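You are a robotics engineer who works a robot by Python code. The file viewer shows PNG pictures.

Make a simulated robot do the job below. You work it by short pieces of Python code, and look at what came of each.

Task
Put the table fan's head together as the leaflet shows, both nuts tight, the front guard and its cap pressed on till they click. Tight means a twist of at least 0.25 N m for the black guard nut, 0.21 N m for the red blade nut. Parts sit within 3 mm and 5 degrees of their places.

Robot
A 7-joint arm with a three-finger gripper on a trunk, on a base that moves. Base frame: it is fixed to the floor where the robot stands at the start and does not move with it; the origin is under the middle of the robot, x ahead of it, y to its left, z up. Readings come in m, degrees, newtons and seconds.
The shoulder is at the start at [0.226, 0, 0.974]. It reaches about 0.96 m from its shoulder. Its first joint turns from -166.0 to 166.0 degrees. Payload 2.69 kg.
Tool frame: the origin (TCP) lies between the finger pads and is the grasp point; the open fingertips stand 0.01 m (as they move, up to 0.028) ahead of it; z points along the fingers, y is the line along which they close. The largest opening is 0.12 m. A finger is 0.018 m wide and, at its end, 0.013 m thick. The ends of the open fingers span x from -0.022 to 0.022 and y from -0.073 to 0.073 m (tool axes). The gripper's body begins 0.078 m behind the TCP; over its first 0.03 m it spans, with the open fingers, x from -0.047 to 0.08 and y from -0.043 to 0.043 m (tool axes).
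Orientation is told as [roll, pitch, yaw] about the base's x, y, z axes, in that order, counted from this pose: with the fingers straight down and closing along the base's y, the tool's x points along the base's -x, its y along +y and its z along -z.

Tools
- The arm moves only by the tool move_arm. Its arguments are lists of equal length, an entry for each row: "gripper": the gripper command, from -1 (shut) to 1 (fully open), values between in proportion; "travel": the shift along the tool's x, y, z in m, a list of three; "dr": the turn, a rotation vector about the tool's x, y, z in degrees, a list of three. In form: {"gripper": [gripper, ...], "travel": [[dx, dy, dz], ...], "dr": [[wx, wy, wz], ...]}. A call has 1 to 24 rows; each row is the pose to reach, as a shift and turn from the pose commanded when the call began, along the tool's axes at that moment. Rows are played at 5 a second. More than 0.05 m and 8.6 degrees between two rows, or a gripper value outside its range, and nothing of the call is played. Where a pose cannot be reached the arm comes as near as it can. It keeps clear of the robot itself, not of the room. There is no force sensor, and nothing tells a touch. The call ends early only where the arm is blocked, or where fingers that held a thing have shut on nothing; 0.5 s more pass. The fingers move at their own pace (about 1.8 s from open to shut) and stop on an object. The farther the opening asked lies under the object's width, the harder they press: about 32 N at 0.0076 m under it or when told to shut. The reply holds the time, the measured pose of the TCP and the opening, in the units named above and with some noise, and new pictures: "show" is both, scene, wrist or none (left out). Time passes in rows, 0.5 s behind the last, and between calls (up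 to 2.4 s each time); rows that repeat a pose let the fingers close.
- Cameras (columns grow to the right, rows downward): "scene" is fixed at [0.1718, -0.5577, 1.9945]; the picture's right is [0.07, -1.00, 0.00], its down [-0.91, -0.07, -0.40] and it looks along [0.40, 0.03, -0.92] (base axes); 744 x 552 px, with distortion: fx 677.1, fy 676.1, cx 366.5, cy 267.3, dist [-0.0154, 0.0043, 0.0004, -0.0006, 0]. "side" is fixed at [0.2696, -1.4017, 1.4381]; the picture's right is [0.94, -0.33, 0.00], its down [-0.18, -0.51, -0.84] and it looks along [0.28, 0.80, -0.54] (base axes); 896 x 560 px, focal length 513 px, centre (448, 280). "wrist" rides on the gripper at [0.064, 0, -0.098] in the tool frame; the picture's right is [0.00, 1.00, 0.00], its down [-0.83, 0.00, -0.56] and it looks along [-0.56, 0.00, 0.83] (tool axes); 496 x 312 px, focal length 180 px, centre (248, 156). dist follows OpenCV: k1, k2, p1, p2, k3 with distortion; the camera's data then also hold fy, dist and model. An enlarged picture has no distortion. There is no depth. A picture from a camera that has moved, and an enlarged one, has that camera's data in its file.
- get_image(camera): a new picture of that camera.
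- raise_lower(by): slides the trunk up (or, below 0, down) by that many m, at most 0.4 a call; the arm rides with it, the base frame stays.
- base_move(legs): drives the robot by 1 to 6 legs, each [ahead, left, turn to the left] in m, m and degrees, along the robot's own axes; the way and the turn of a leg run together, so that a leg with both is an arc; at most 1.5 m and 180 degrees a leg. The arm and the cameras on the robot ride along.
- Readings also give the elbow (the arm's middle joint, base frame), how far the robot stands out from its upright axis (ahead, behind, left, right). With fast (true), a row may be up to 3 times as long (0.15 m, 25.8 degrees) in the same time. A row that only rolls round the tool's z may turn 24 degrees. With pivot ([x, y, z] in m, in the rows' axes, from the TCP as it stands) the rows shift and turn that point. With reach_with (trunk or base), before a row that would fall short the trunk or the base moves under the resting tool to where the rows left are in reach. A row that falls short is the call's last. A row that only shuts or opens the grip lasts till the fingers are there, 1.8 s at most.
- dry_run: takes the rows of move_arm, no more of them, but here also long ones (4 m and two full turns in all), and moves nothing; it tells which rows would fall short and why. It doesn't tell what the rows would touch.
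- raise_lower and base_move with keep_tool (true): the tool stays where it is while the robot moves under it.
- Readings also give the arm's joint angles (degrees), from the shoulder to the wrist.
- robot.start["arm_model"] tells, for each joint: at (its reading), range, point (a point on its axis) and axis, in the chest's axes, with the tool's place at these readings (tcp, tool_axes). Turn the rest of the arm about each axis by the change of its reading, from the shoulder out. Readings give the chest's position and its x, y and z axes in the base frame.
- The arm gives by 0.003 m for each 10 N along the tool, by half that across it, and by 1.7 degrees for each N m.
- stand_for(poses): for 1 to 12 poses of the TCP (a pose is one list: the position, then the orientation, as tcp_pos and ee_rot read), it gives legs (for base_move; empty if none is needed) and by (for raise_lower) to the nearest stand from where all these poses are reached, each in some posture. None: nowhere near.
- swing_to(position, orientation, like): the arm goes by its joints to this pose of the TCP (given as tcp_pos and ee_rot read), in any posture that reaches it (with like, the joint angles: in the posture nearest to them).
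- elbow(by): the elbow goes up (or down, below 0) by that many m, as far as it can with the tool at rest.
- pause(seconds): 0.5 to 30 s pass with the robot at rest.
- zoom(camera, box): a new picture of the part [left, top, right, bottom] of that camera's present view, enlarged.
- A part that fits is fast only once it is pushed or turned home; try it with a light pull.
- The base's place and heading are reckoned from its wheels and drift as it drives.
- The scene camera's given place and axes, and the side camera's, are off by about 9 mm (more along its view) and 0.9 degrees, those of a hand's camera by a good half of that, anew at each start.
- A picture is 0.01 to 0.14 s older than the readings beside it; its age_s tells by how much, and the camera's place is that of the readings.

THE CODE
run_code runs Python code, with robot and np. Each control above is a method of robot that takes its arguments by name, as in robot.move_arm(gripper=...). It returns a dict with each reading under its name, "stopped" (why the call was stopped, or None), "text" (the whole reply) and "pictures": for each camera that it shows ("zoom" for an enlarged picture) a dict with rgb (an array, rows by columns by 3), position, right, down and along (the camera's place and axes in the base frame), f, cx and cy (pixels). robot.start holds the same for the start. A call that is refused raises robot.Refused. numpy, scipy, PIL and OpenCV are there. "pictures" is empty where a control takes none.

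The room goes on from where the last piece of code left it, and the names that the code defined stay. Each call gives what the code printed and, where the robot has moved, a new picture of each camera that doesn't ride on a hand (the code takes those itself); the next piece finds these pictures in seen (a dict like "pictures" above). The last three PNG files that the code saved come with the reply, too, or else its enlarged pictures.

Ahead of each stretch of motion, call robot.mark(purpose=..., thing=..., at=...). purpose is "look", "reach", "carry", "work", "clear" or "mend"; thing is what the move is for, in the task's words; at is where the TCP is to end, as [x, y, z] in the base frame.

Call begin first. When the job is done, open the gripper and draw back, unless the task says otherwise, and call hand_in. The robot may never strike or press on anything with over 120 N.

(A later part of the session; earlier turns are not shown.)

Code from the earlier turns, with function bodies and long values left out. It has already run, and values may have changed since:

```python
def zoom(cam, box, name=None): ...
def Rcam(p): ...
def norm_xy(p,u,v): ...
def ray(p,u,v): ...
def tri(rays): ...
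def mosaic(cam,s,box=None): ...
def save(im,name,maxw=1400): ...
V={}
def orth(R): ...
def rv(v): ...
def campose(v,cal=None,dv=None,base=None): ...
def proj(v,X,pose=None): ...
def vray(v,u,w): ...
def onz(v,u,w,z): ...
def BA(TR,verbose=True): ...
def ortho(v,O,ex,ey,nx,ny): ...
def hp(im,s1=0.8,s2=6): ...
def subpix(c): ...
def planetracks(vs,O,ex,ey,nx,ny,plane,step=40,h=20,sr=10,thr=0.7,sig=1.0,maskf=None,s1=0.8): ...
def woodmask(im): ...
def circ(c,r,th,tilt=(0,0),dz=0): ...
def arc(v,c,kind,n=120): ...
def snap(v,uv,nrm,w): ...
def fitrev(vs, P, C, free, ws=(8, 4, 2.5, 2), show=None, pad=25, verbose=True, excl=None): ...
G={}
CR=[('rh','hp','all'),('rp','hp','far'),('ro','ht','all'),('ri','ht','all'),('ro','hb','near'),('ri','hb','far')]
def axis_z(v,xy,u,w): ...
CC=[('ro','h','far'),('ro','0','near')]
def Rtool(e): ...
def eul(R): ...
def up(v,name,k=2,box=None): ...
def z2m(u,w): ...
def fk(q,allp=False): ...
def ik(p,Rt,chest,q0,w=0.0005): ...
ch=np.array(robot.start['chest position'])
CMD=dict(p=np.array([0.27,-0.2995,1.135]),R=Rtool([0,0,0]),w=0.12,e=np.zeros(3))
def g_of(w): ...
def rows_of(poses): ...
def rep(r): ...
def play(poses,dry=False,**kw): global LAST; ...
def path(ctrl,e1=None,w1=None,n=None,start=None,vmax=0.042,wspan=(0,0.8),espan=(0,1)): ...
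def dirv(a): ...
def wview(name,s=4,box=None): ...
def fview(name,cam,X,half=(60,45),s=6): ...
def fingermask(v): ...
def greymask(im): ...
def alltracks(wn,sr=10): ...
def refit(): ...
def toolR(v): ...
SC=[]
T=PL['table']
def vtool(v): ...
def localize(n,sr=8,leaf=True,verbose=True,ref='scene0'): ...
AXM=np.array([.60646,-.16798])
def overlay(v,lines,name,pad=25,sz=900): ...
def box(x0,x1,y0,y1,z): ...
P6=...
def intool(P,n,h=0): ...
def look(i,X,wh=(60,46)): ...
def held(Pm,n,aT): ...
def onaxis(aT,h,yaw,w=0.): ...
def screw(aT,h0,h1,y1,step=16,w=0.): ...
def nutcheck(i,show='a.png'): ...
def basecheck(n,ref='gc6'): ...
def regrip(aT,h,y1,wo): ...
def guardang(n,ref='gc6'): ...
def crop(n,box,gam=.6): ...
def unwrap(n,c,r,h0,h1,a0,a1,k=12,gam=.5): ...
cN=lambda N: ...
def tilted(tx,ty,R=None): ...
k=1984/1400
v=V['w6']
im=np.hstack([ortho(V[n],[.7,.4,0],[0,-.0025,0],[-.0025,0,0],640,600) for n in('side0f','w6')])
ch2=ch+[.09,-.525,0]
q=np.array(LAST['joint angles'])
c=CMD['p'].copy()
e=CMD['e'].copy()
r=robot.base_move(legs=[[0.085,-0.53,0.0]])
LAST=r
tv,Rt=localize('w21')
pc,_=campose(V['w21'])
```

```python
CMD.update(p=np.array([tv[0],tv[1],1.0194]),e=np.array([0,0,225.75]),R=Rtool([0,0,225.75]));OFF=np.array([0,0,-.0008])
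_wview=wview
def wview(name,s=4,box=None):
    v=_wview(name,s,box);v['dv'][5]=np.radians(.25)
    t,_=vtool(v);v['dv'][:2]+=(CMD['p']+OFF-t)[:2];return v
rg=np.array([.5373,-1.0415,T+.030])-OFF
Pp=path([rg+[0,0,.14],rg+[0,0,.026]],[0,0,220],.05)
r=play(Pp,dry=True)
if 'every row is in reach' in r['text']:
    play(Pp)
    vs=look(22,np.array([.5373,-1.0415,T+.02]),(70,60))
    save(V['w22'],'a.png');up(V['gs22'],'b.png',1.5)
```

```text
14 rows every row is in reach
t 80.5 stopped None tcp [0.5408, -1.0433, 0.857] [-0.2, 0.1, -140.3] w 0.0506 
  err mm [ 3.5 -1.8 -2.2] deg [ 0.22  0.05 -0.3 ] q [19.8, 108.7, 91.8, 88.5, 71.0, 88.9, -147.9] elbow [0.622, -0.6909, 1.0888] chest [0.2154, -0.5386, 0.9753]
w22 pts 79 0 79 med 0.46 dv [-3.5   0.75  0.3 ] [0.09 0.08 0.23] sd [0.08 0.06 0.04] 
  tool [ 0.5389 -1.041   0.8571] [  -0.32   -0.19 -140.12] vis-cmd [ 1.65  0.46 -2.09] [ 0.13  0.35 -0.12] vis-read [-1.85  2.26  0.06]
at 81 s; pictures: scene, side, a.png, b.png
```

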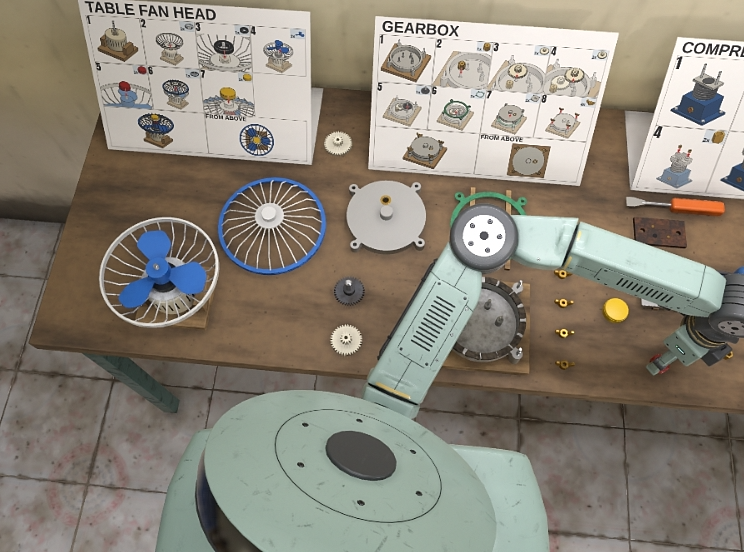

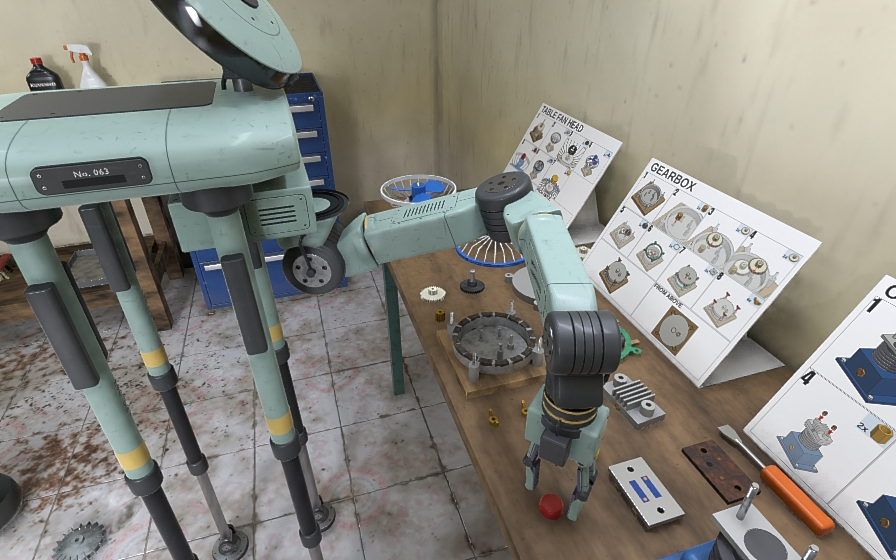

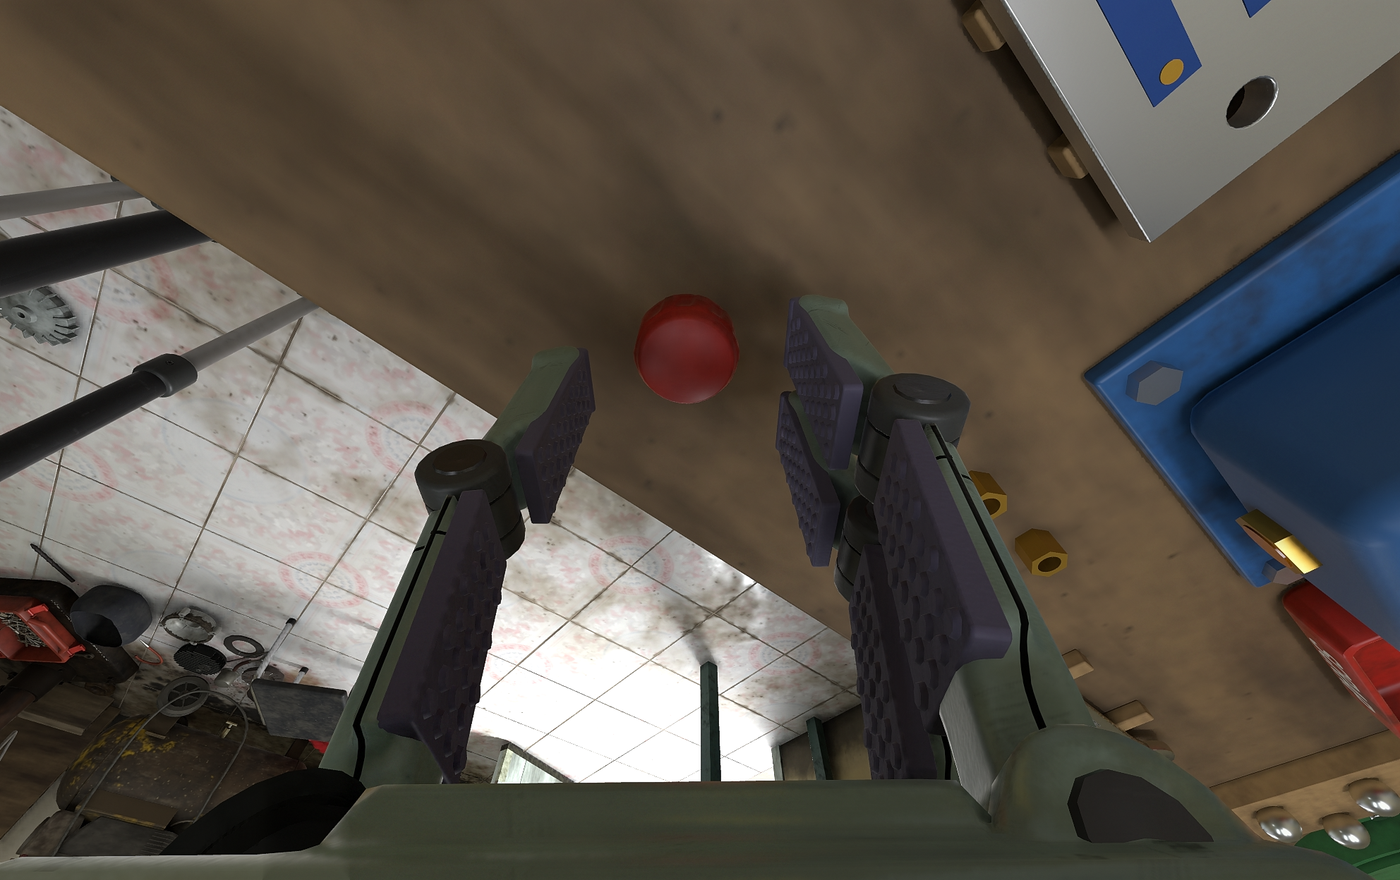

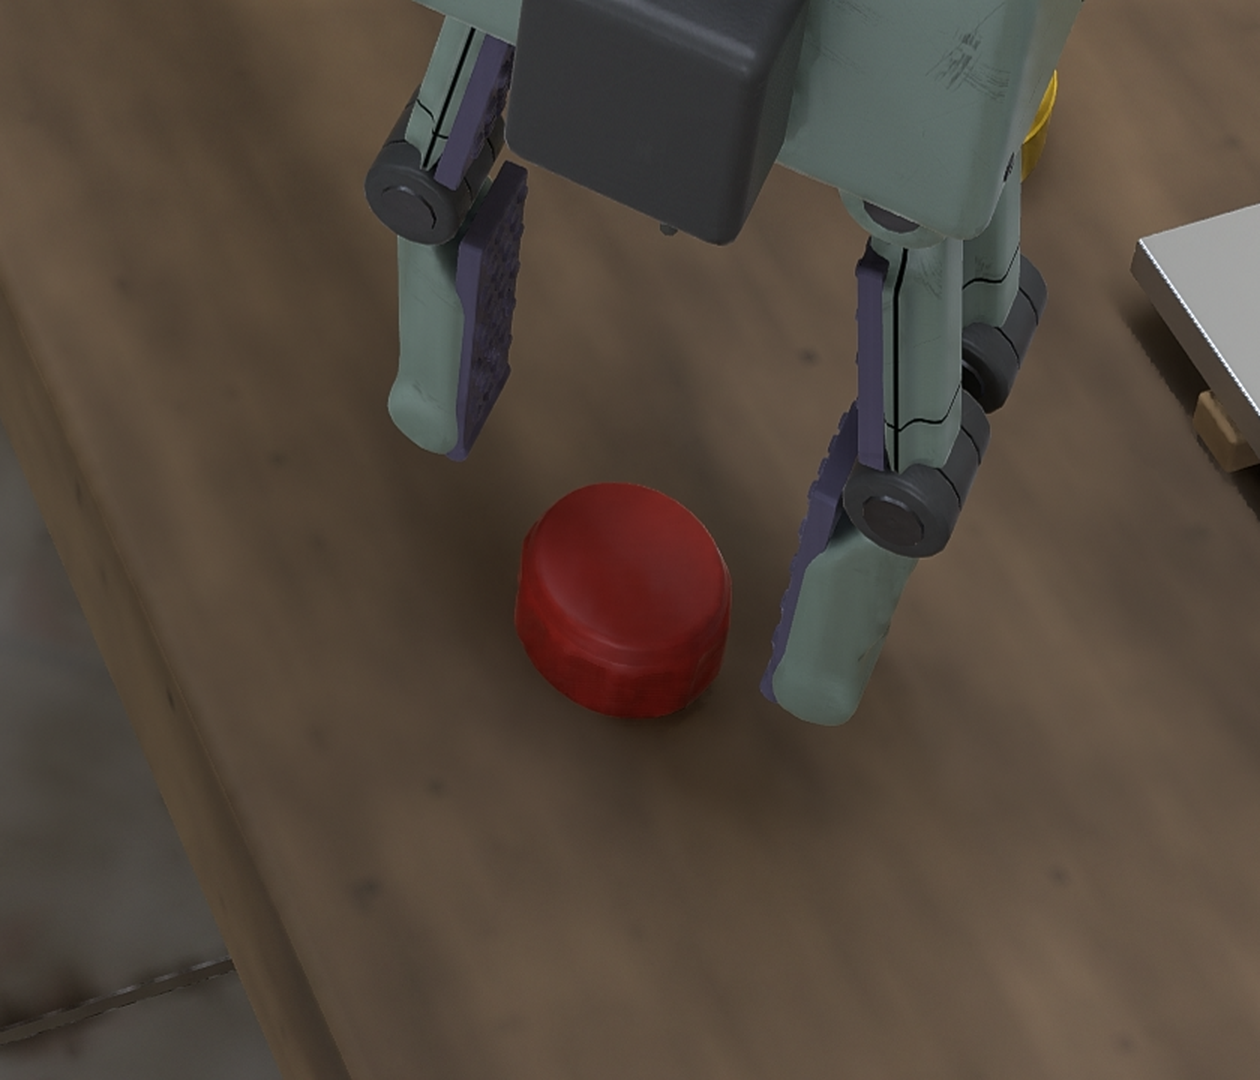

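```python
CRD=[('rt','ht','far'),('ro','0','near')]
R22=fitrev(['w22','gs22','w21','scene0'],dict(x=.5373,y=-1.0415,z=T,rt=.0135,ht=.0158,ro=.0154),CRD,['x','y','rt','ht','ro'],ws=(5,3,2),show='a.png');a=intool(R22,'w22',.008)
_=fitrev(['w22'],R22,CRD,['x','y'],ws=(3,2),show='b.png');a=intool(_,'w22',.008)
```

```text
{'x': 537.33, 'y': -1041.43, 'z': 802.35, 'rt': 14.17, 'ht': 15.33, 'ro': 15.16, 'tx': 0.0, 'ty': 0.0} n 473 med 0.29
in tool [-1.34 -0.47 46.72] axis deg [-0.19 -0.32]
{'x': 537.38, 'y': -1041.37, 'z': 802.35, 'rt': 14.17, 'ht': 15.33, 'ro': 15.16, 'tx': 0.0, 'ty': 0.0} n 116 med 0.41
in tool [-1.26 -0.49 46.72] axis deg [-0.19 -0.32]
at 81 s; pictures: a.png, b.png
```

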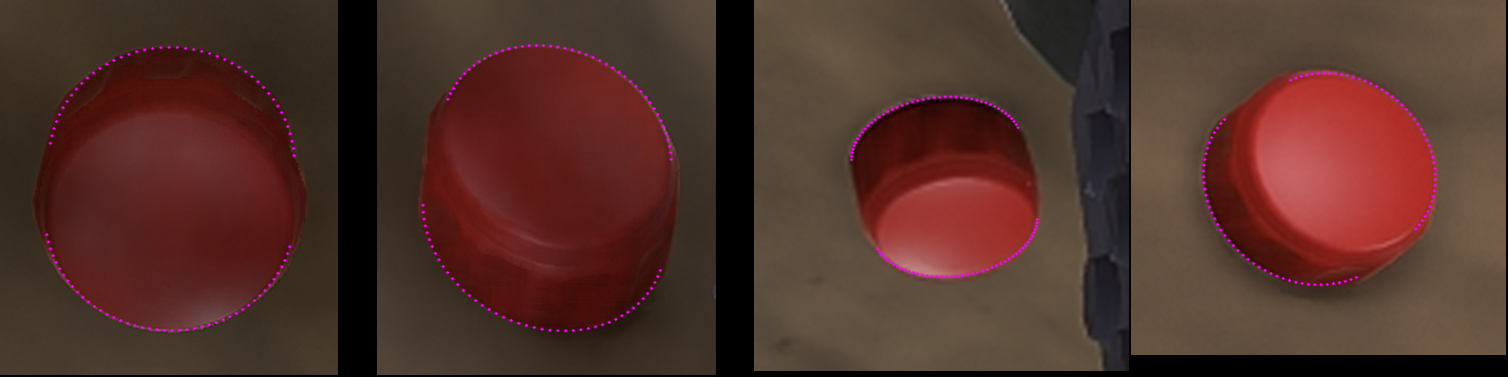

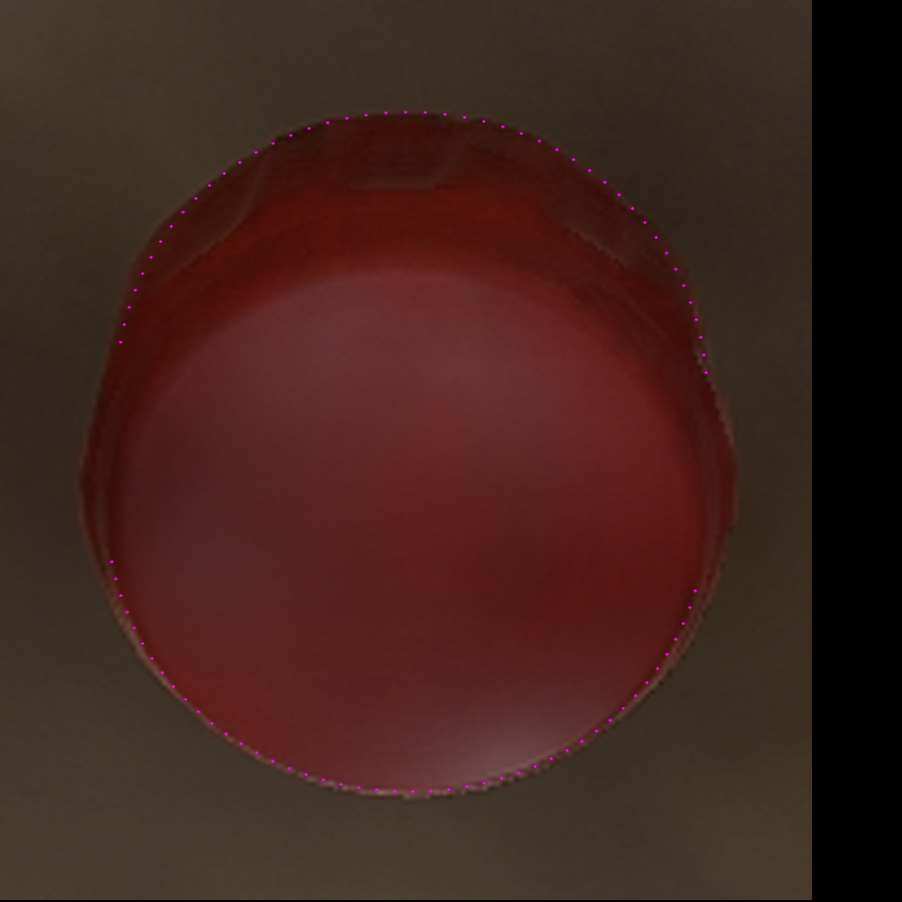

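```python
e=[0,0,220];tg=CMD['p']+CMD['R']@np.array([-.0010,-.0005,.0255])
Pp=path([tg],e,.042,n=4);Pp.append((tg,e,0.))
r=play(Pp)
OFF=np.array([.0015,.0005,-.0015])
vs=look(23,np.array([.5373,-1.0415,T+.02]),(70,60))
R23=fitrev(vs[:2],R22,CRD,['x','y','z'],ws=(8,4,2),show='a.png',pad=70);rT=intool(R23,'w23')
```

```text
t 82.8 stopped None tcp [0.5399, -1.0447, 0.83] [-0.2, 0.1, -140.3] w 0.0306 
  err mm [ 3.7 -2.9 -3.7] deg [ 0.22  0.05 -0.3 ] q [20.0, 107.0, 93.7, 89.5, 72.7, 86.7, -148.6] elbow [0.6253, -0.6936, 1.0775] chest [0.2154, -0.5386, 0.9753]
w23 pts 74 0 74 med 0.49 dv [-3.52 -0.37  1.04] [-0.03  0.01  0.21] sd [0.05 0.04 0.04] 
  tool [ 0.5376 -1.0423  0.8314] [  -0.24   -0.2  -140.11] vis-cmd [ 1.39 -0.55 -2.26] [ 0.05  0.31 -0.11] vis-read [-2.3   2.39  1.39]
{'x': 537.8, 'y': -1041.99, 'z': 802.25, 'rt': 14.17, 'ht': 15.33, 'ro': 15.16, 'tx': 0.0, 'ty': 0.0} n 223 med 0.47
in tool [ 0.46  0.   29.14] axis deg [-0.2  -0.24]
at 83 s; pictures: scene, side, a.png
```

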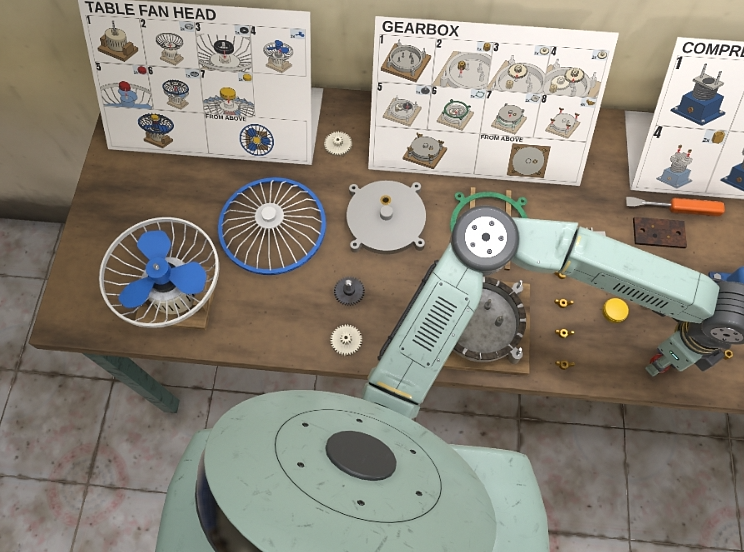

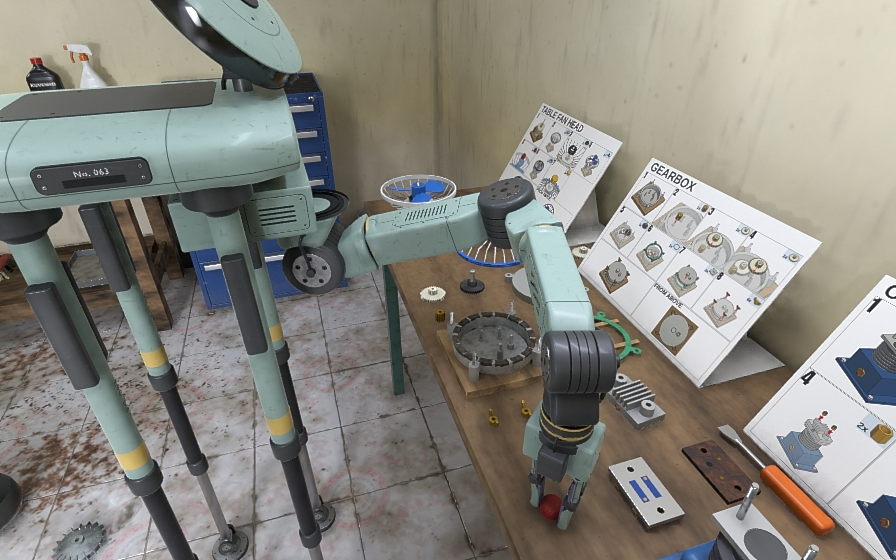

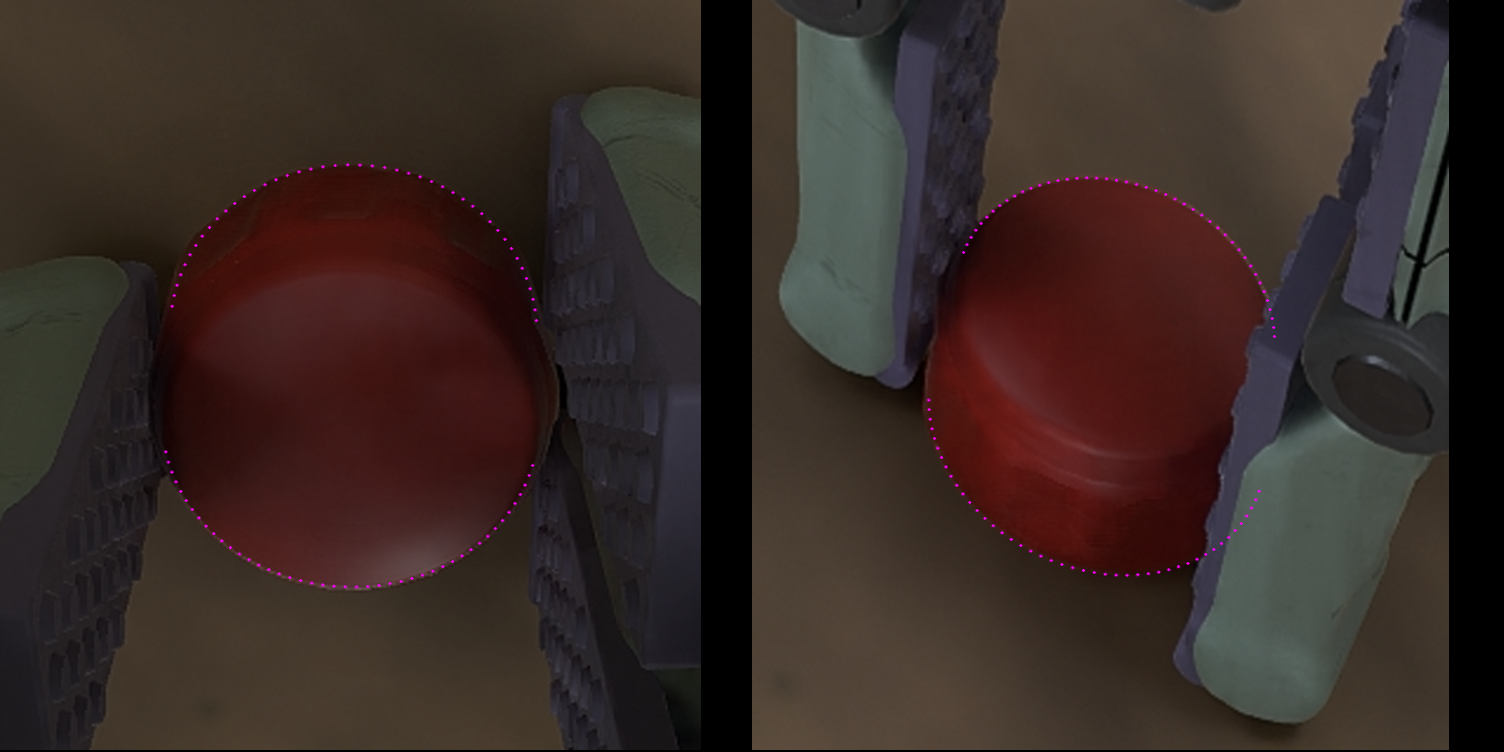

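```python
OFF=np.array([-.001,0,-.0008])
c=CMD['p'].copy();tg,e,_=onaxis(rT,.156,336)
Pp=path([c+[0,0,.09],[.66,-.82,1.01],[.69,-.5,1.025],tg+[0,0,.04],tg],e,n=24,espan=(.04,.97))
pp=np.array([c]+[p for p,_,_ in Pp]);print(np.linalg.norm(np.diff(pp,axis=0),axis=1).max())
for p,ee,_ in Pp: print((p-[0,0,.029]).round(3),ee[2].round())
r=play(Pp,dry=True)
```

```text
0.04783914197895155
[ 0.537 -1.041  0.817] 220.0
[ 0.54  -1.035  0.845] 220.0
[ 0.551 -1.014  0.883] 226.0
[ 0.57  -0.982  0.912] 232.0
[ 0.591 -0.944  0.932] 238.0
[ 0.612 -0.904  0.948] 244.0
[ 0.63  -0.861  0.96 ] 250.0
[ 0.646 -0.817  0.97 ] 256.0
[ 0.657 -0.772  0.978] 262.0
[ 0.667 -0.725  0.984] 268.0
[ 0.673 -0.678  0.988] 273.0
[ 0.677 -0.63   0.99 ] 279.0
[ 0.679 -0.582  0.992] 285.0
[ 0.678 -0.535  0.993] 291.0
[ 0.675 -0.487  0.995] 297.0
[ 0.669 -0.439  0.996] 303.0
[ 0.662 -0.392  0.997] 309.0
[ 0.652 -0.345  0.998] 315.0
[ 0.64  -0.299  0.997] 321.0
[ 0.629 -0.253  0.995] 327.0
[ 0.619 -0.211  0.989] 333.0
[ 0.611 -0.183  0.979] 336.0
[ 0.608 -0.17   0.966] 336.0
[ 0.608 -0.168  0.959] 336.0
24 rows every row is in reach
at 83 s; pictures: scene, side
```

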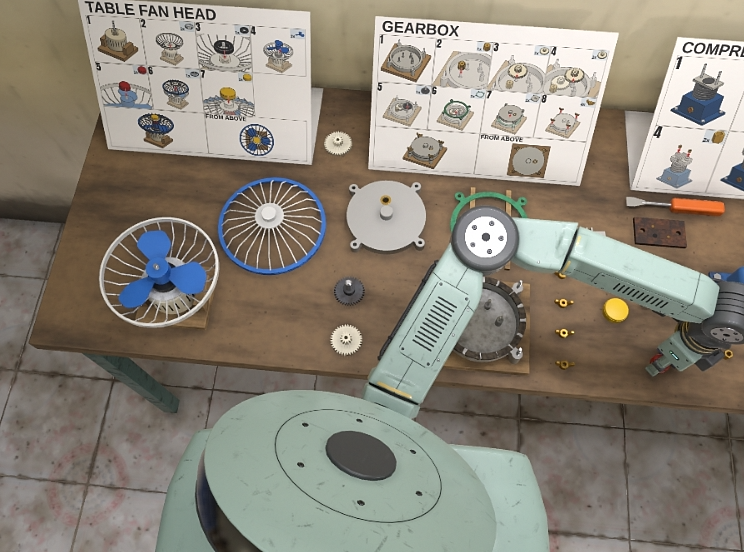

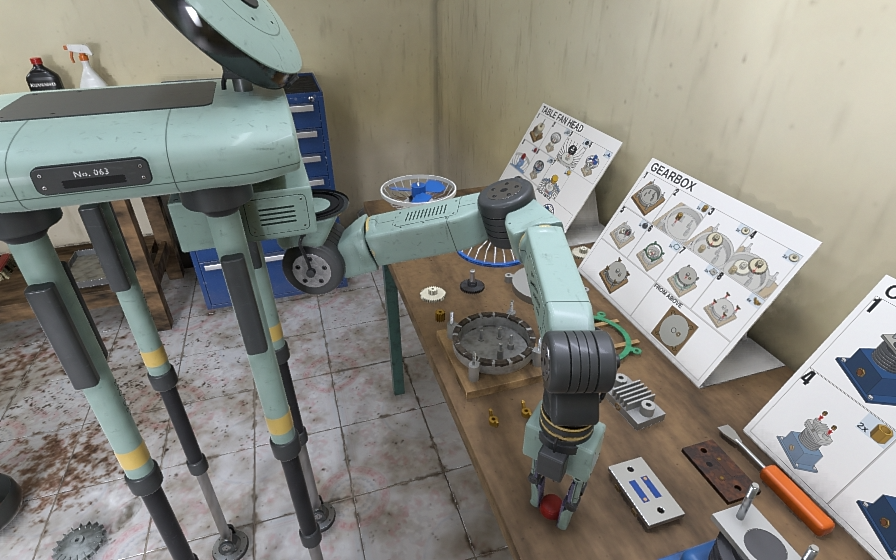

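```python
robot.mark(purpose='carry',thing='red blade nut',at=onaxis(rT,.14,336)[0].tolist())
play(Pp)
vs=look(24,np.array([*AXM,T+.15]))
R24=fitrev(vs,held(R23,'w24',rT),CRD,['x','y','z'],ws=(6,3,2),show='a.png',pad=70);intool(R24,'w24');print((R24['z']-T)*1e3)
_=fitrev(['w24'],P6,CR,['x','y','z'],ws=(5,3,2),show='b.png')
```

```text
t 88.0 stopped None tcp [0.6141, -0.1722, 0.9888] [0.2, 0.1, -24.4] w 0.0306 
  err mm [ 6.2 -4.   0.5] deg [ 0.22  0.01 -0.4 ] q [-103.8, 111.4, 71.3, 95.6, 66.2, 105.2, -154.6] elbow [0.2693, -0.2113, 1.1178] chest [0.2154, -0.5386, 0.9753]
w24 pts 348 6 371 med 0.13 dv [-5.75  4.45  1.5 ] [0.02 0.02 0.24] sd [0.04 0.04 0.04] 
  tool [ 0.6063 -0.1681  0.9891] [  0.13  -0.08 -24.15] vis-cmd [-1.55  0.03  0.77] [ 0.09 -0.12 -0.15] vis-read [-7.76  4.06  0.26]
{'x': 605.86, 'y': -168.04, 'z': 960.23, 'rt': 14.17, 'ht': 15.33, 'ro': 15.16, 'tx': 0.0, 'ty': 0.0} n 265 med 0.55
in tool [ 0.52 -0.17 28.83] axis deg [-0.08  0.13]
157.8771586297698
{'x': 606.86, 'y': -168.26, 'z': 887.28, 'rh': 15.51, 'rp': 40.59, 'hp': 3.13, 'ro': 99.87, 'ri': 95.89, 'ht': 42.38, 'hb': 32.32, 'tx': -0.08, 'ty': 0.02} n 278 med 0.57
at 88 s; pictures: scene, side, a.png, b.png
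```

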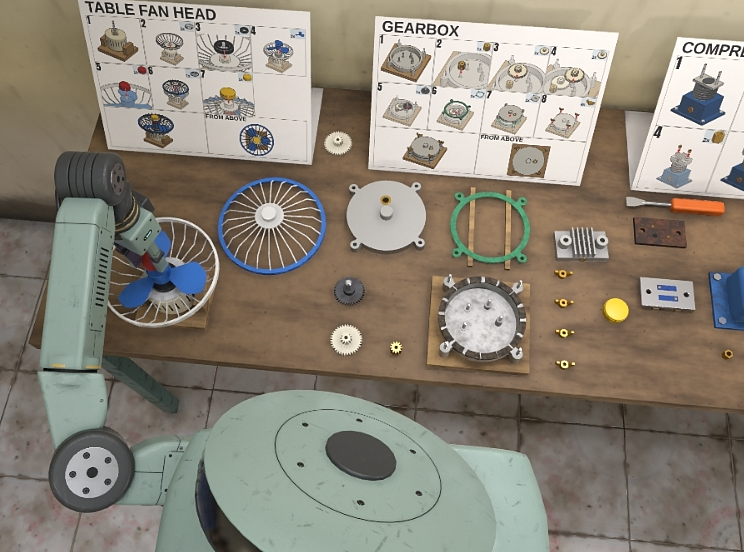

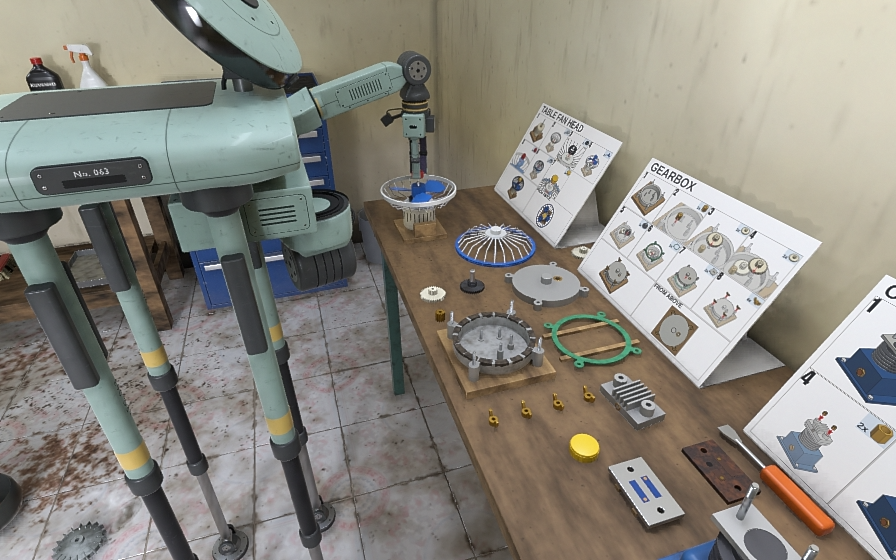

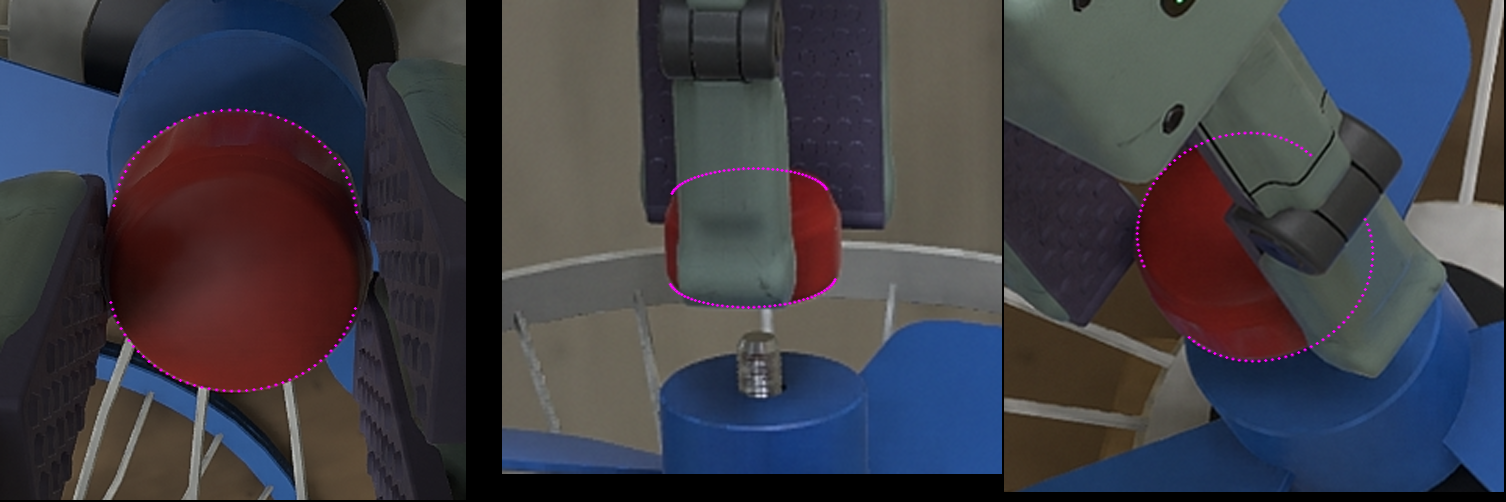

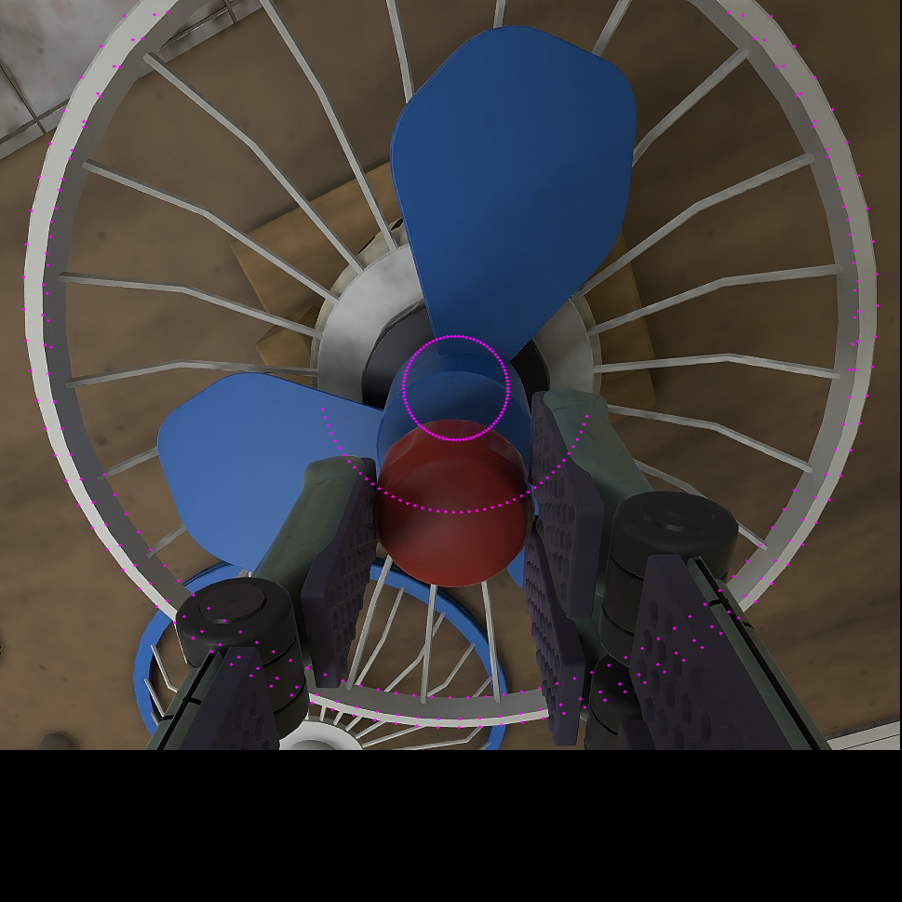

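```python
rT=np.array([.0005,-.0001,.029]);OFF=np.array([-.00155,0,.0005])
r=play([onaxis(rT,h,336) for h in(.154,.150,.1465,.1435,.141,.139)])
def redcheck(i,show='a.png',w=None):
    vs=look(i,np.array([*AXM,T+.15]))
    N=fitrev(vs,held(R23,vs[0],rT),CRD,['x','y','z'],ws=(6,3,2),show=show,pad=70);intool(N,vs[0]);print('h',(N['z']-T)*1e3);return N
R25=redcheck(25)
```

```text
t 89.5 stopped None tcp [0.614, -0.1721, 0.9728] [0.1, 0.1, -24.3] w 0.0306 
  err mm [ 5.5 -4.   2.9] deg [ 0.13  0.05 -0.3 ] q [-104.1, 110.2, 72.5, 97.2, 67.2, 103.7, -155.1] elbow [0.2696, -0.2069, 1.1092] chest [0.2137, -0.5399, 0.9755]
w25 pts 336 6 354 med 0.14 dv [-6.01  3.41  2.28] [-0.06  0.05  0.26] sd [0.04 0.04 0.04] 
  tool [ 0.6068 -0.168   0.9724] [  0.08  -0.04 -24.12] vis-cmd [-1.76  0.08  2.56] [ 0.06 -0.07 -0.12] vis-read [-7.25  4.09 -0.39]
{'x': 606.34, 'y': -167.82, 'z': 943.25, 'rt': 14.17, 'ht': 15.33, 'ro': 15.16, 'tx': 0.0, 'ty': 0.0} n 257 med 0.45
in tool [ 0.47 -0.03 29.16] axis deg [-0.04  0.08]
h 140.8975542820232
at 90 s; pictures: scene, side, a.png
```

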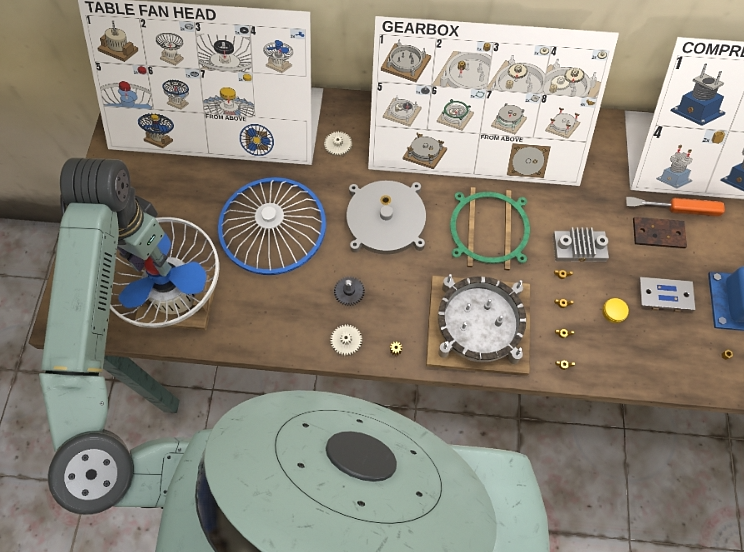

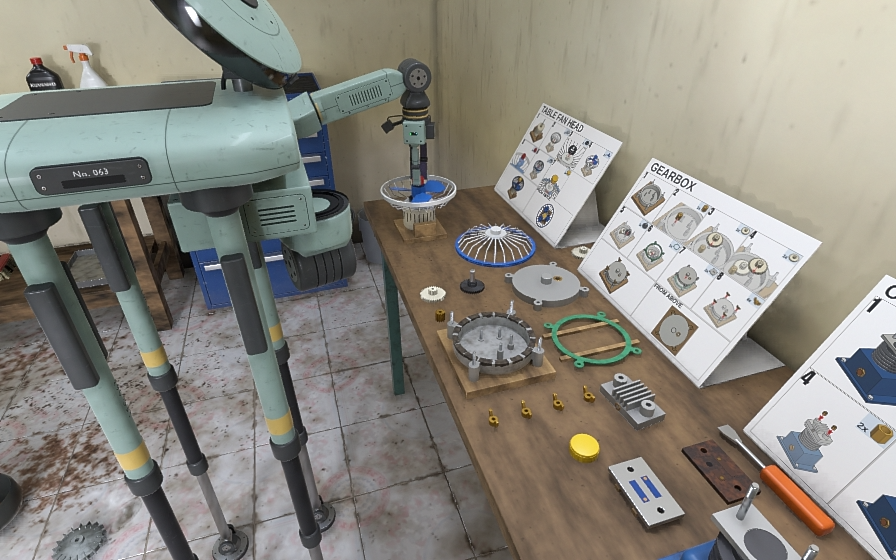

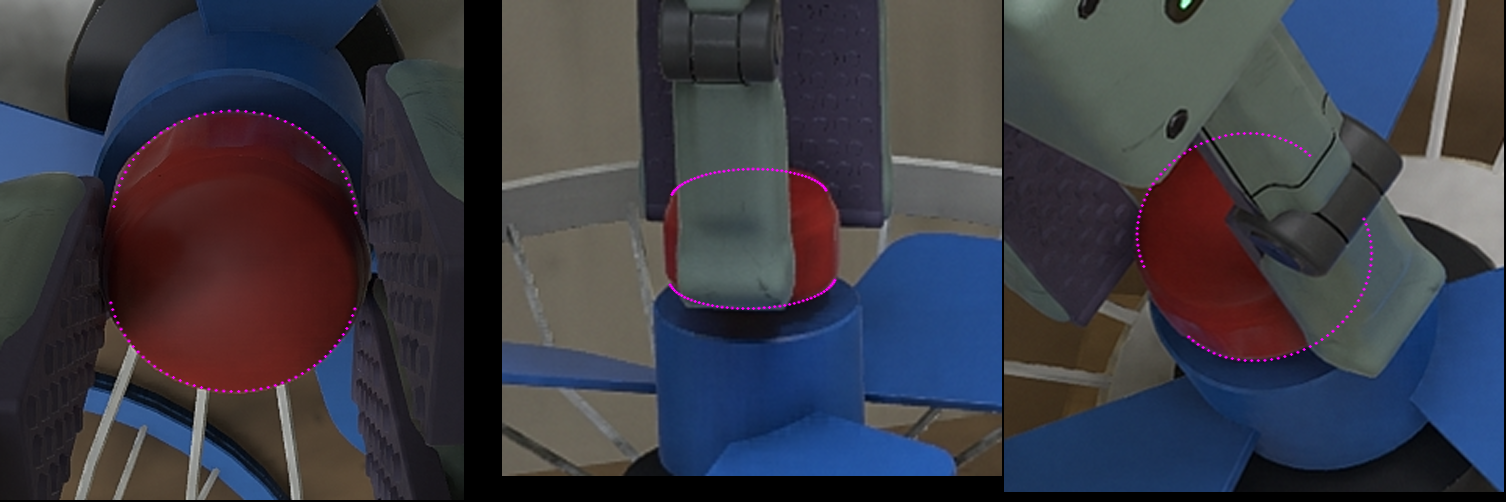

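```python
robot.mark(purpose='work',thing='red blade nut',at=onaxis(rT,.1362,0)[0].tolist())
OFF=np.array([-.0016,0,.0003])
r=play(screw(rT,.1392,.1385,16,22))
R26=redcheck(26)
```

```text
t 93.0 stopped None tcp [0.6147, -0.1716, 0.9731] [0.0, -0.2, 15.8] w 0.0306 
  err mm [ 6.2 -3.9  3.5] deg [ 0.05 -0.19 -0.2 ] q [-103.5, 107.7, 70.5, 97.5, 69.2, 105.7, 163.8] elbow [0.2711, -0.1982, 1.0945] chest [0.2139, -0.5397, 0.9753]
w26 pts 116 0 134 med 0.16 dv [-6.43  7.33  1.44] [-0.17  0.1   0.27] sd [0.1  0.14 0.1 ] 
  tool [ 0.6068 -0.1675  0.9715] [-0.04 -0.37 15.96] vis-cmd [-1.7   0.2   1.92] [ 0.06 -0.37 -0.04] vis-read [-7.88  4.05 -1.63]
{'x': 606.39, 'y': -167.79, 'z': 942.42, 'rt': 14.17, 'ht': 15.33, 'ro': 15.16, 'tx': 0.0, 'ty': 0.0} n 290 med 0.54
in tool [ 0.67 -0.09 29.04] axis deg [-0.37 -0.04]
h 140.06880630036477
at 93 s; pictures: scene, side, a.png
```

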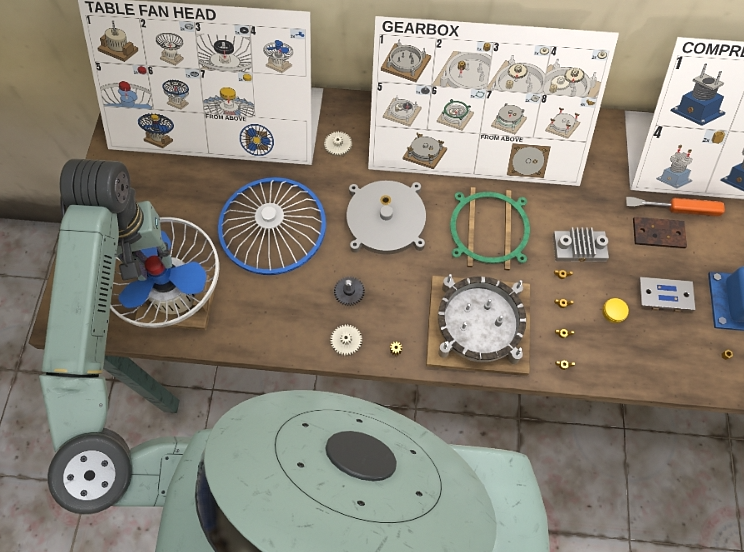

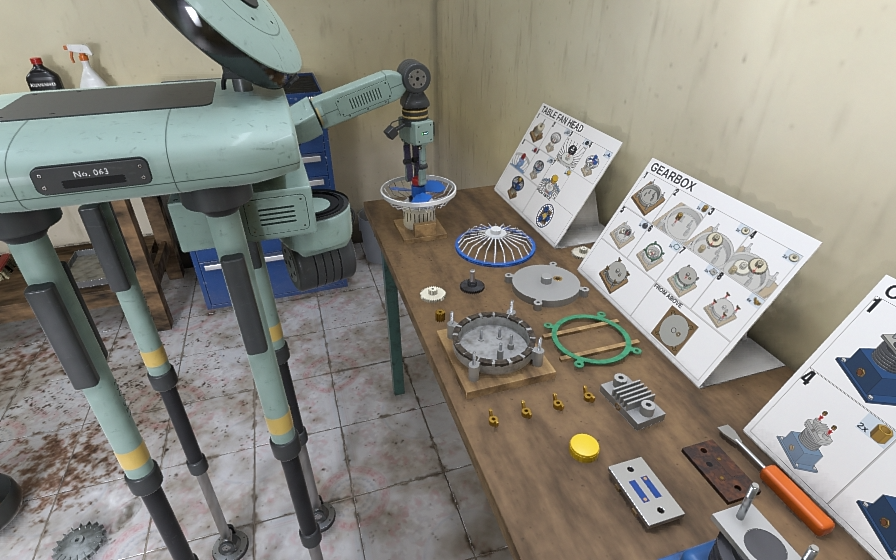

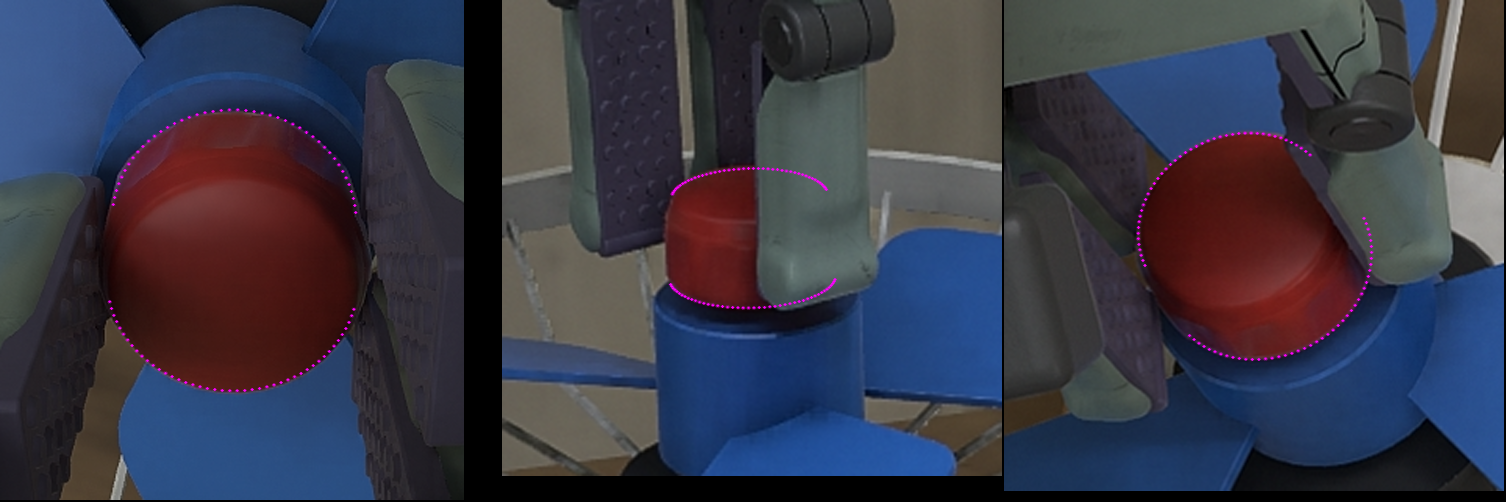

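```python
rT=np.array([.0003,0,.0297]);OFF=np.array([-.0017,0.0001,.0003])
r=play(regrip(rT,.1400,340,.042))
r=play(screw(rT,.1397,.1386,16,22))
R27=redcheck(27)
```

```text
t 97.7 stopped None tcp [0.6135, -0.1717, 0.9728] [0.1, -0.1, -20.0] w 0.0306 
  err mm [ 5.1 -3.5  1. ] deg [ 0.06 -0.13  0.  ] q [-104.8, 112.3, 74.1, 97.2, 65.4, 101.8, -158.6] elbow [0.2671, -0.2129, 1.1193] chest [0.214, -0.5398, 0.975]
t 101.2 stopped None tcp [0.6151, -0.1725, 0.9716] [0.0, 0.0, 16.0] w 0.0306 
  err mm [ 6.7 -4.5  1.2] deg [0. 0. 0.] q [-102.4, 105.4, 68.7, 97.2, 71.1, 108.4, 162.7] elbow [0.2763, -0.1957, 1.0809] chest [0.214, -0.5398, 0.9758]
w27 pts 114 0 131 med 0.17 dv [-6.11  6.39  0.51] [-0.1   0.05  0.26] sd [0.1  0.14 0.1 ] 
  tool [ 0.6071 -0.1678  0.9716] [-0.02 -0.06 16.21] vis-cmd [-1.3   0.23  1.26] [-0.01 -0.07  0.21] vis-read [-7.95  4.74  0.02]
{'x': 606.34, 'y': -167.84, 'z': 941.34, 'rt': 14.17, 'ht': 15.33, 'ro': 15.16, 'tx': 0.0, 'ty': 0.0} n 304 med 0.32
in tool [ 0.83  0.16 30.27] axis deg [-0.06 -0.02]
h 138.98932550694698
at 101 s; pictures: scene, side, a.png
```

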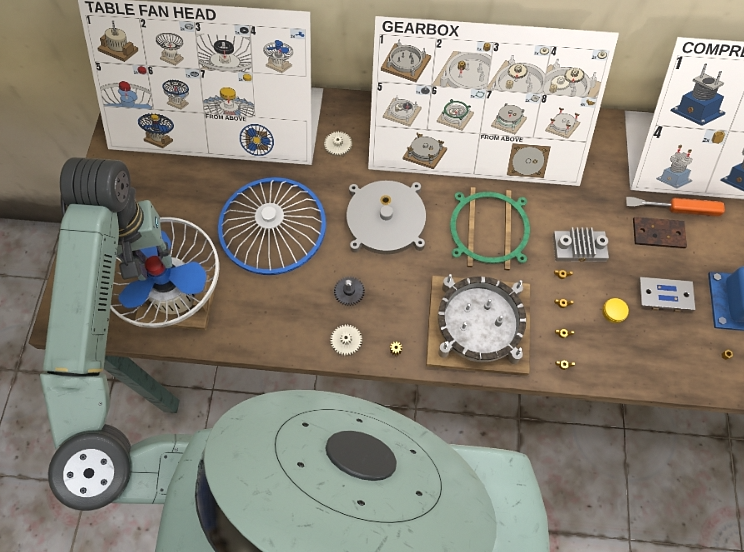

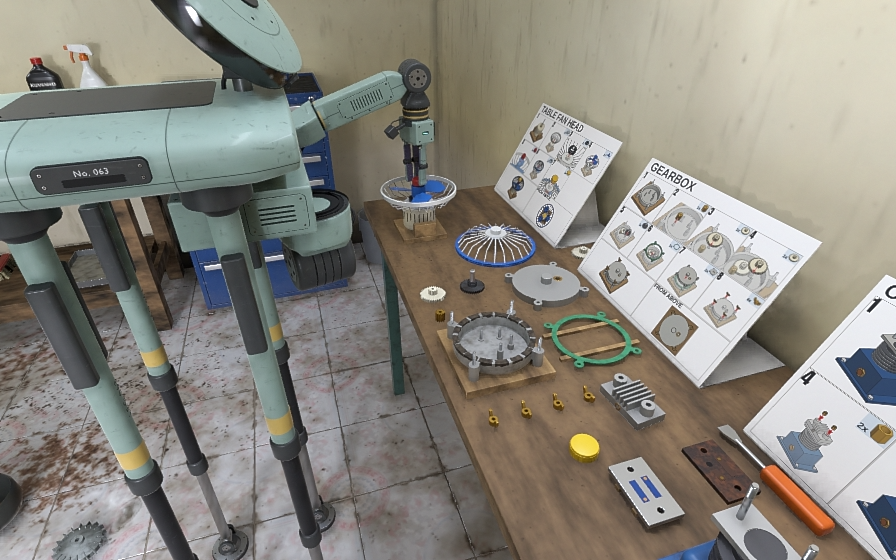

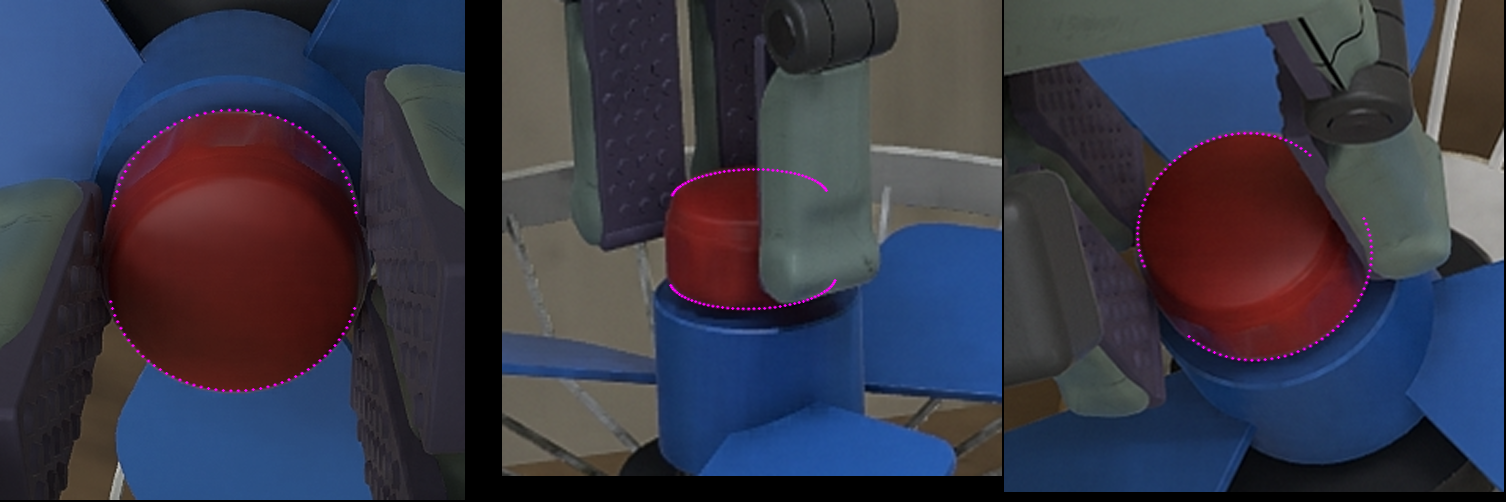

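```python
OFF=np.array([-.0016,0.0001,.0008]);rT=np.array([.0003,0,.0295])
for h in(.1390,.13787):
    r=play(regrip(rT,h,340,.042))
    if r['stopped'] or not .028<r['grip_width']<.033: break
    r=play(screw(rT,h-.0002,h-.0013,16,22))
    if r['stopped']: break
R28=redcheck(28)
```

```text
t 105.9 stopped None tcp [0.6157, -0.1724, 0.9706] [0.1, 0.1, -20.2] w 0.0306 
  err mm [ 7.4 -4.2  0.5] deg [ 0.13  0.06 -0.2 ] q [-104.7, 111.4, 73.5, 97.5, 66.1, 102.4, -158.8] elbow [0.2663, -0.2104, 1.1121] chest [0.2148, -0.5403, 0.9727]
t 109.4 stopped None tcp [0.6155, -0.1727, 0.9699] [-0.1, -0.3, 15.7] w 0.0306 
  err mm [ 7.2 -4.7  1.1] deg [-0.01 -0.32 -0.3 ] q [-103.0, 105.8, 69.1, 97.7, 70.5, 107.4, 163.0] elbow [0.2726, -0.1999, 1.0847] chest [0.215, -0.5403, 0.9729]
t 114.3 stopped None tcp [0.6135, -0.1718, 0.97] [0.1, 0.1, -20.3] w 0.0313 
  err mm [ 5.2 -3.6  1.1] deg [ 0.13  0.06 -0.3 ] q [-104.9, 111.7, 73.9, 97.7, 66.0, 101.9, -158.6] elbow [0.2671, -0.2094, 1.1177] chest [0.2148, -0.5403, 0.9731]
t 117.8 stopped None tcp [0.6136, -0.1736, 0.9689] [-0.2, -0.1, 15.7] w 0.0313 
  err mm [ 5.3 -5.6  1.3] deg [-0.17 -0.15 -0.3 ] q [-102.8, 105.2, 68.8, 97.9, 71.1, 107.9, 162.7] elbow [0.2727, -0.1984, 1.0829] chest [0.2142, -0.54, 0.9751]
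w28 pts 114 0 130 med 0.2 dv [-6.18  6.24  1.16] [-0.1   0.04  0.17] sd [0.11 0.15 0.12] 
  tool [ 0.6062 -0.1683  0.968 ] [-0.11 -0.22 16.04] vis-cmd [-2.16 -0.27  0.41] [-0.05 -0.24  0.04] vis-read [-7.41  5.34 -0.86]
{'x': 606.27, 'y': -167.86, 'z': 939.16, 'rt': 14.17, 'ht': 15.33, 'ro': 15.16, 'tx': 0.0, 'ty': 0.0} n 297 med 0.27
in tool [-0.07  0.42 28.87] axis deg [-0.22 -0.11]
h 136.80697424329958
at 118 s; pictures: scene, side, a.png
```

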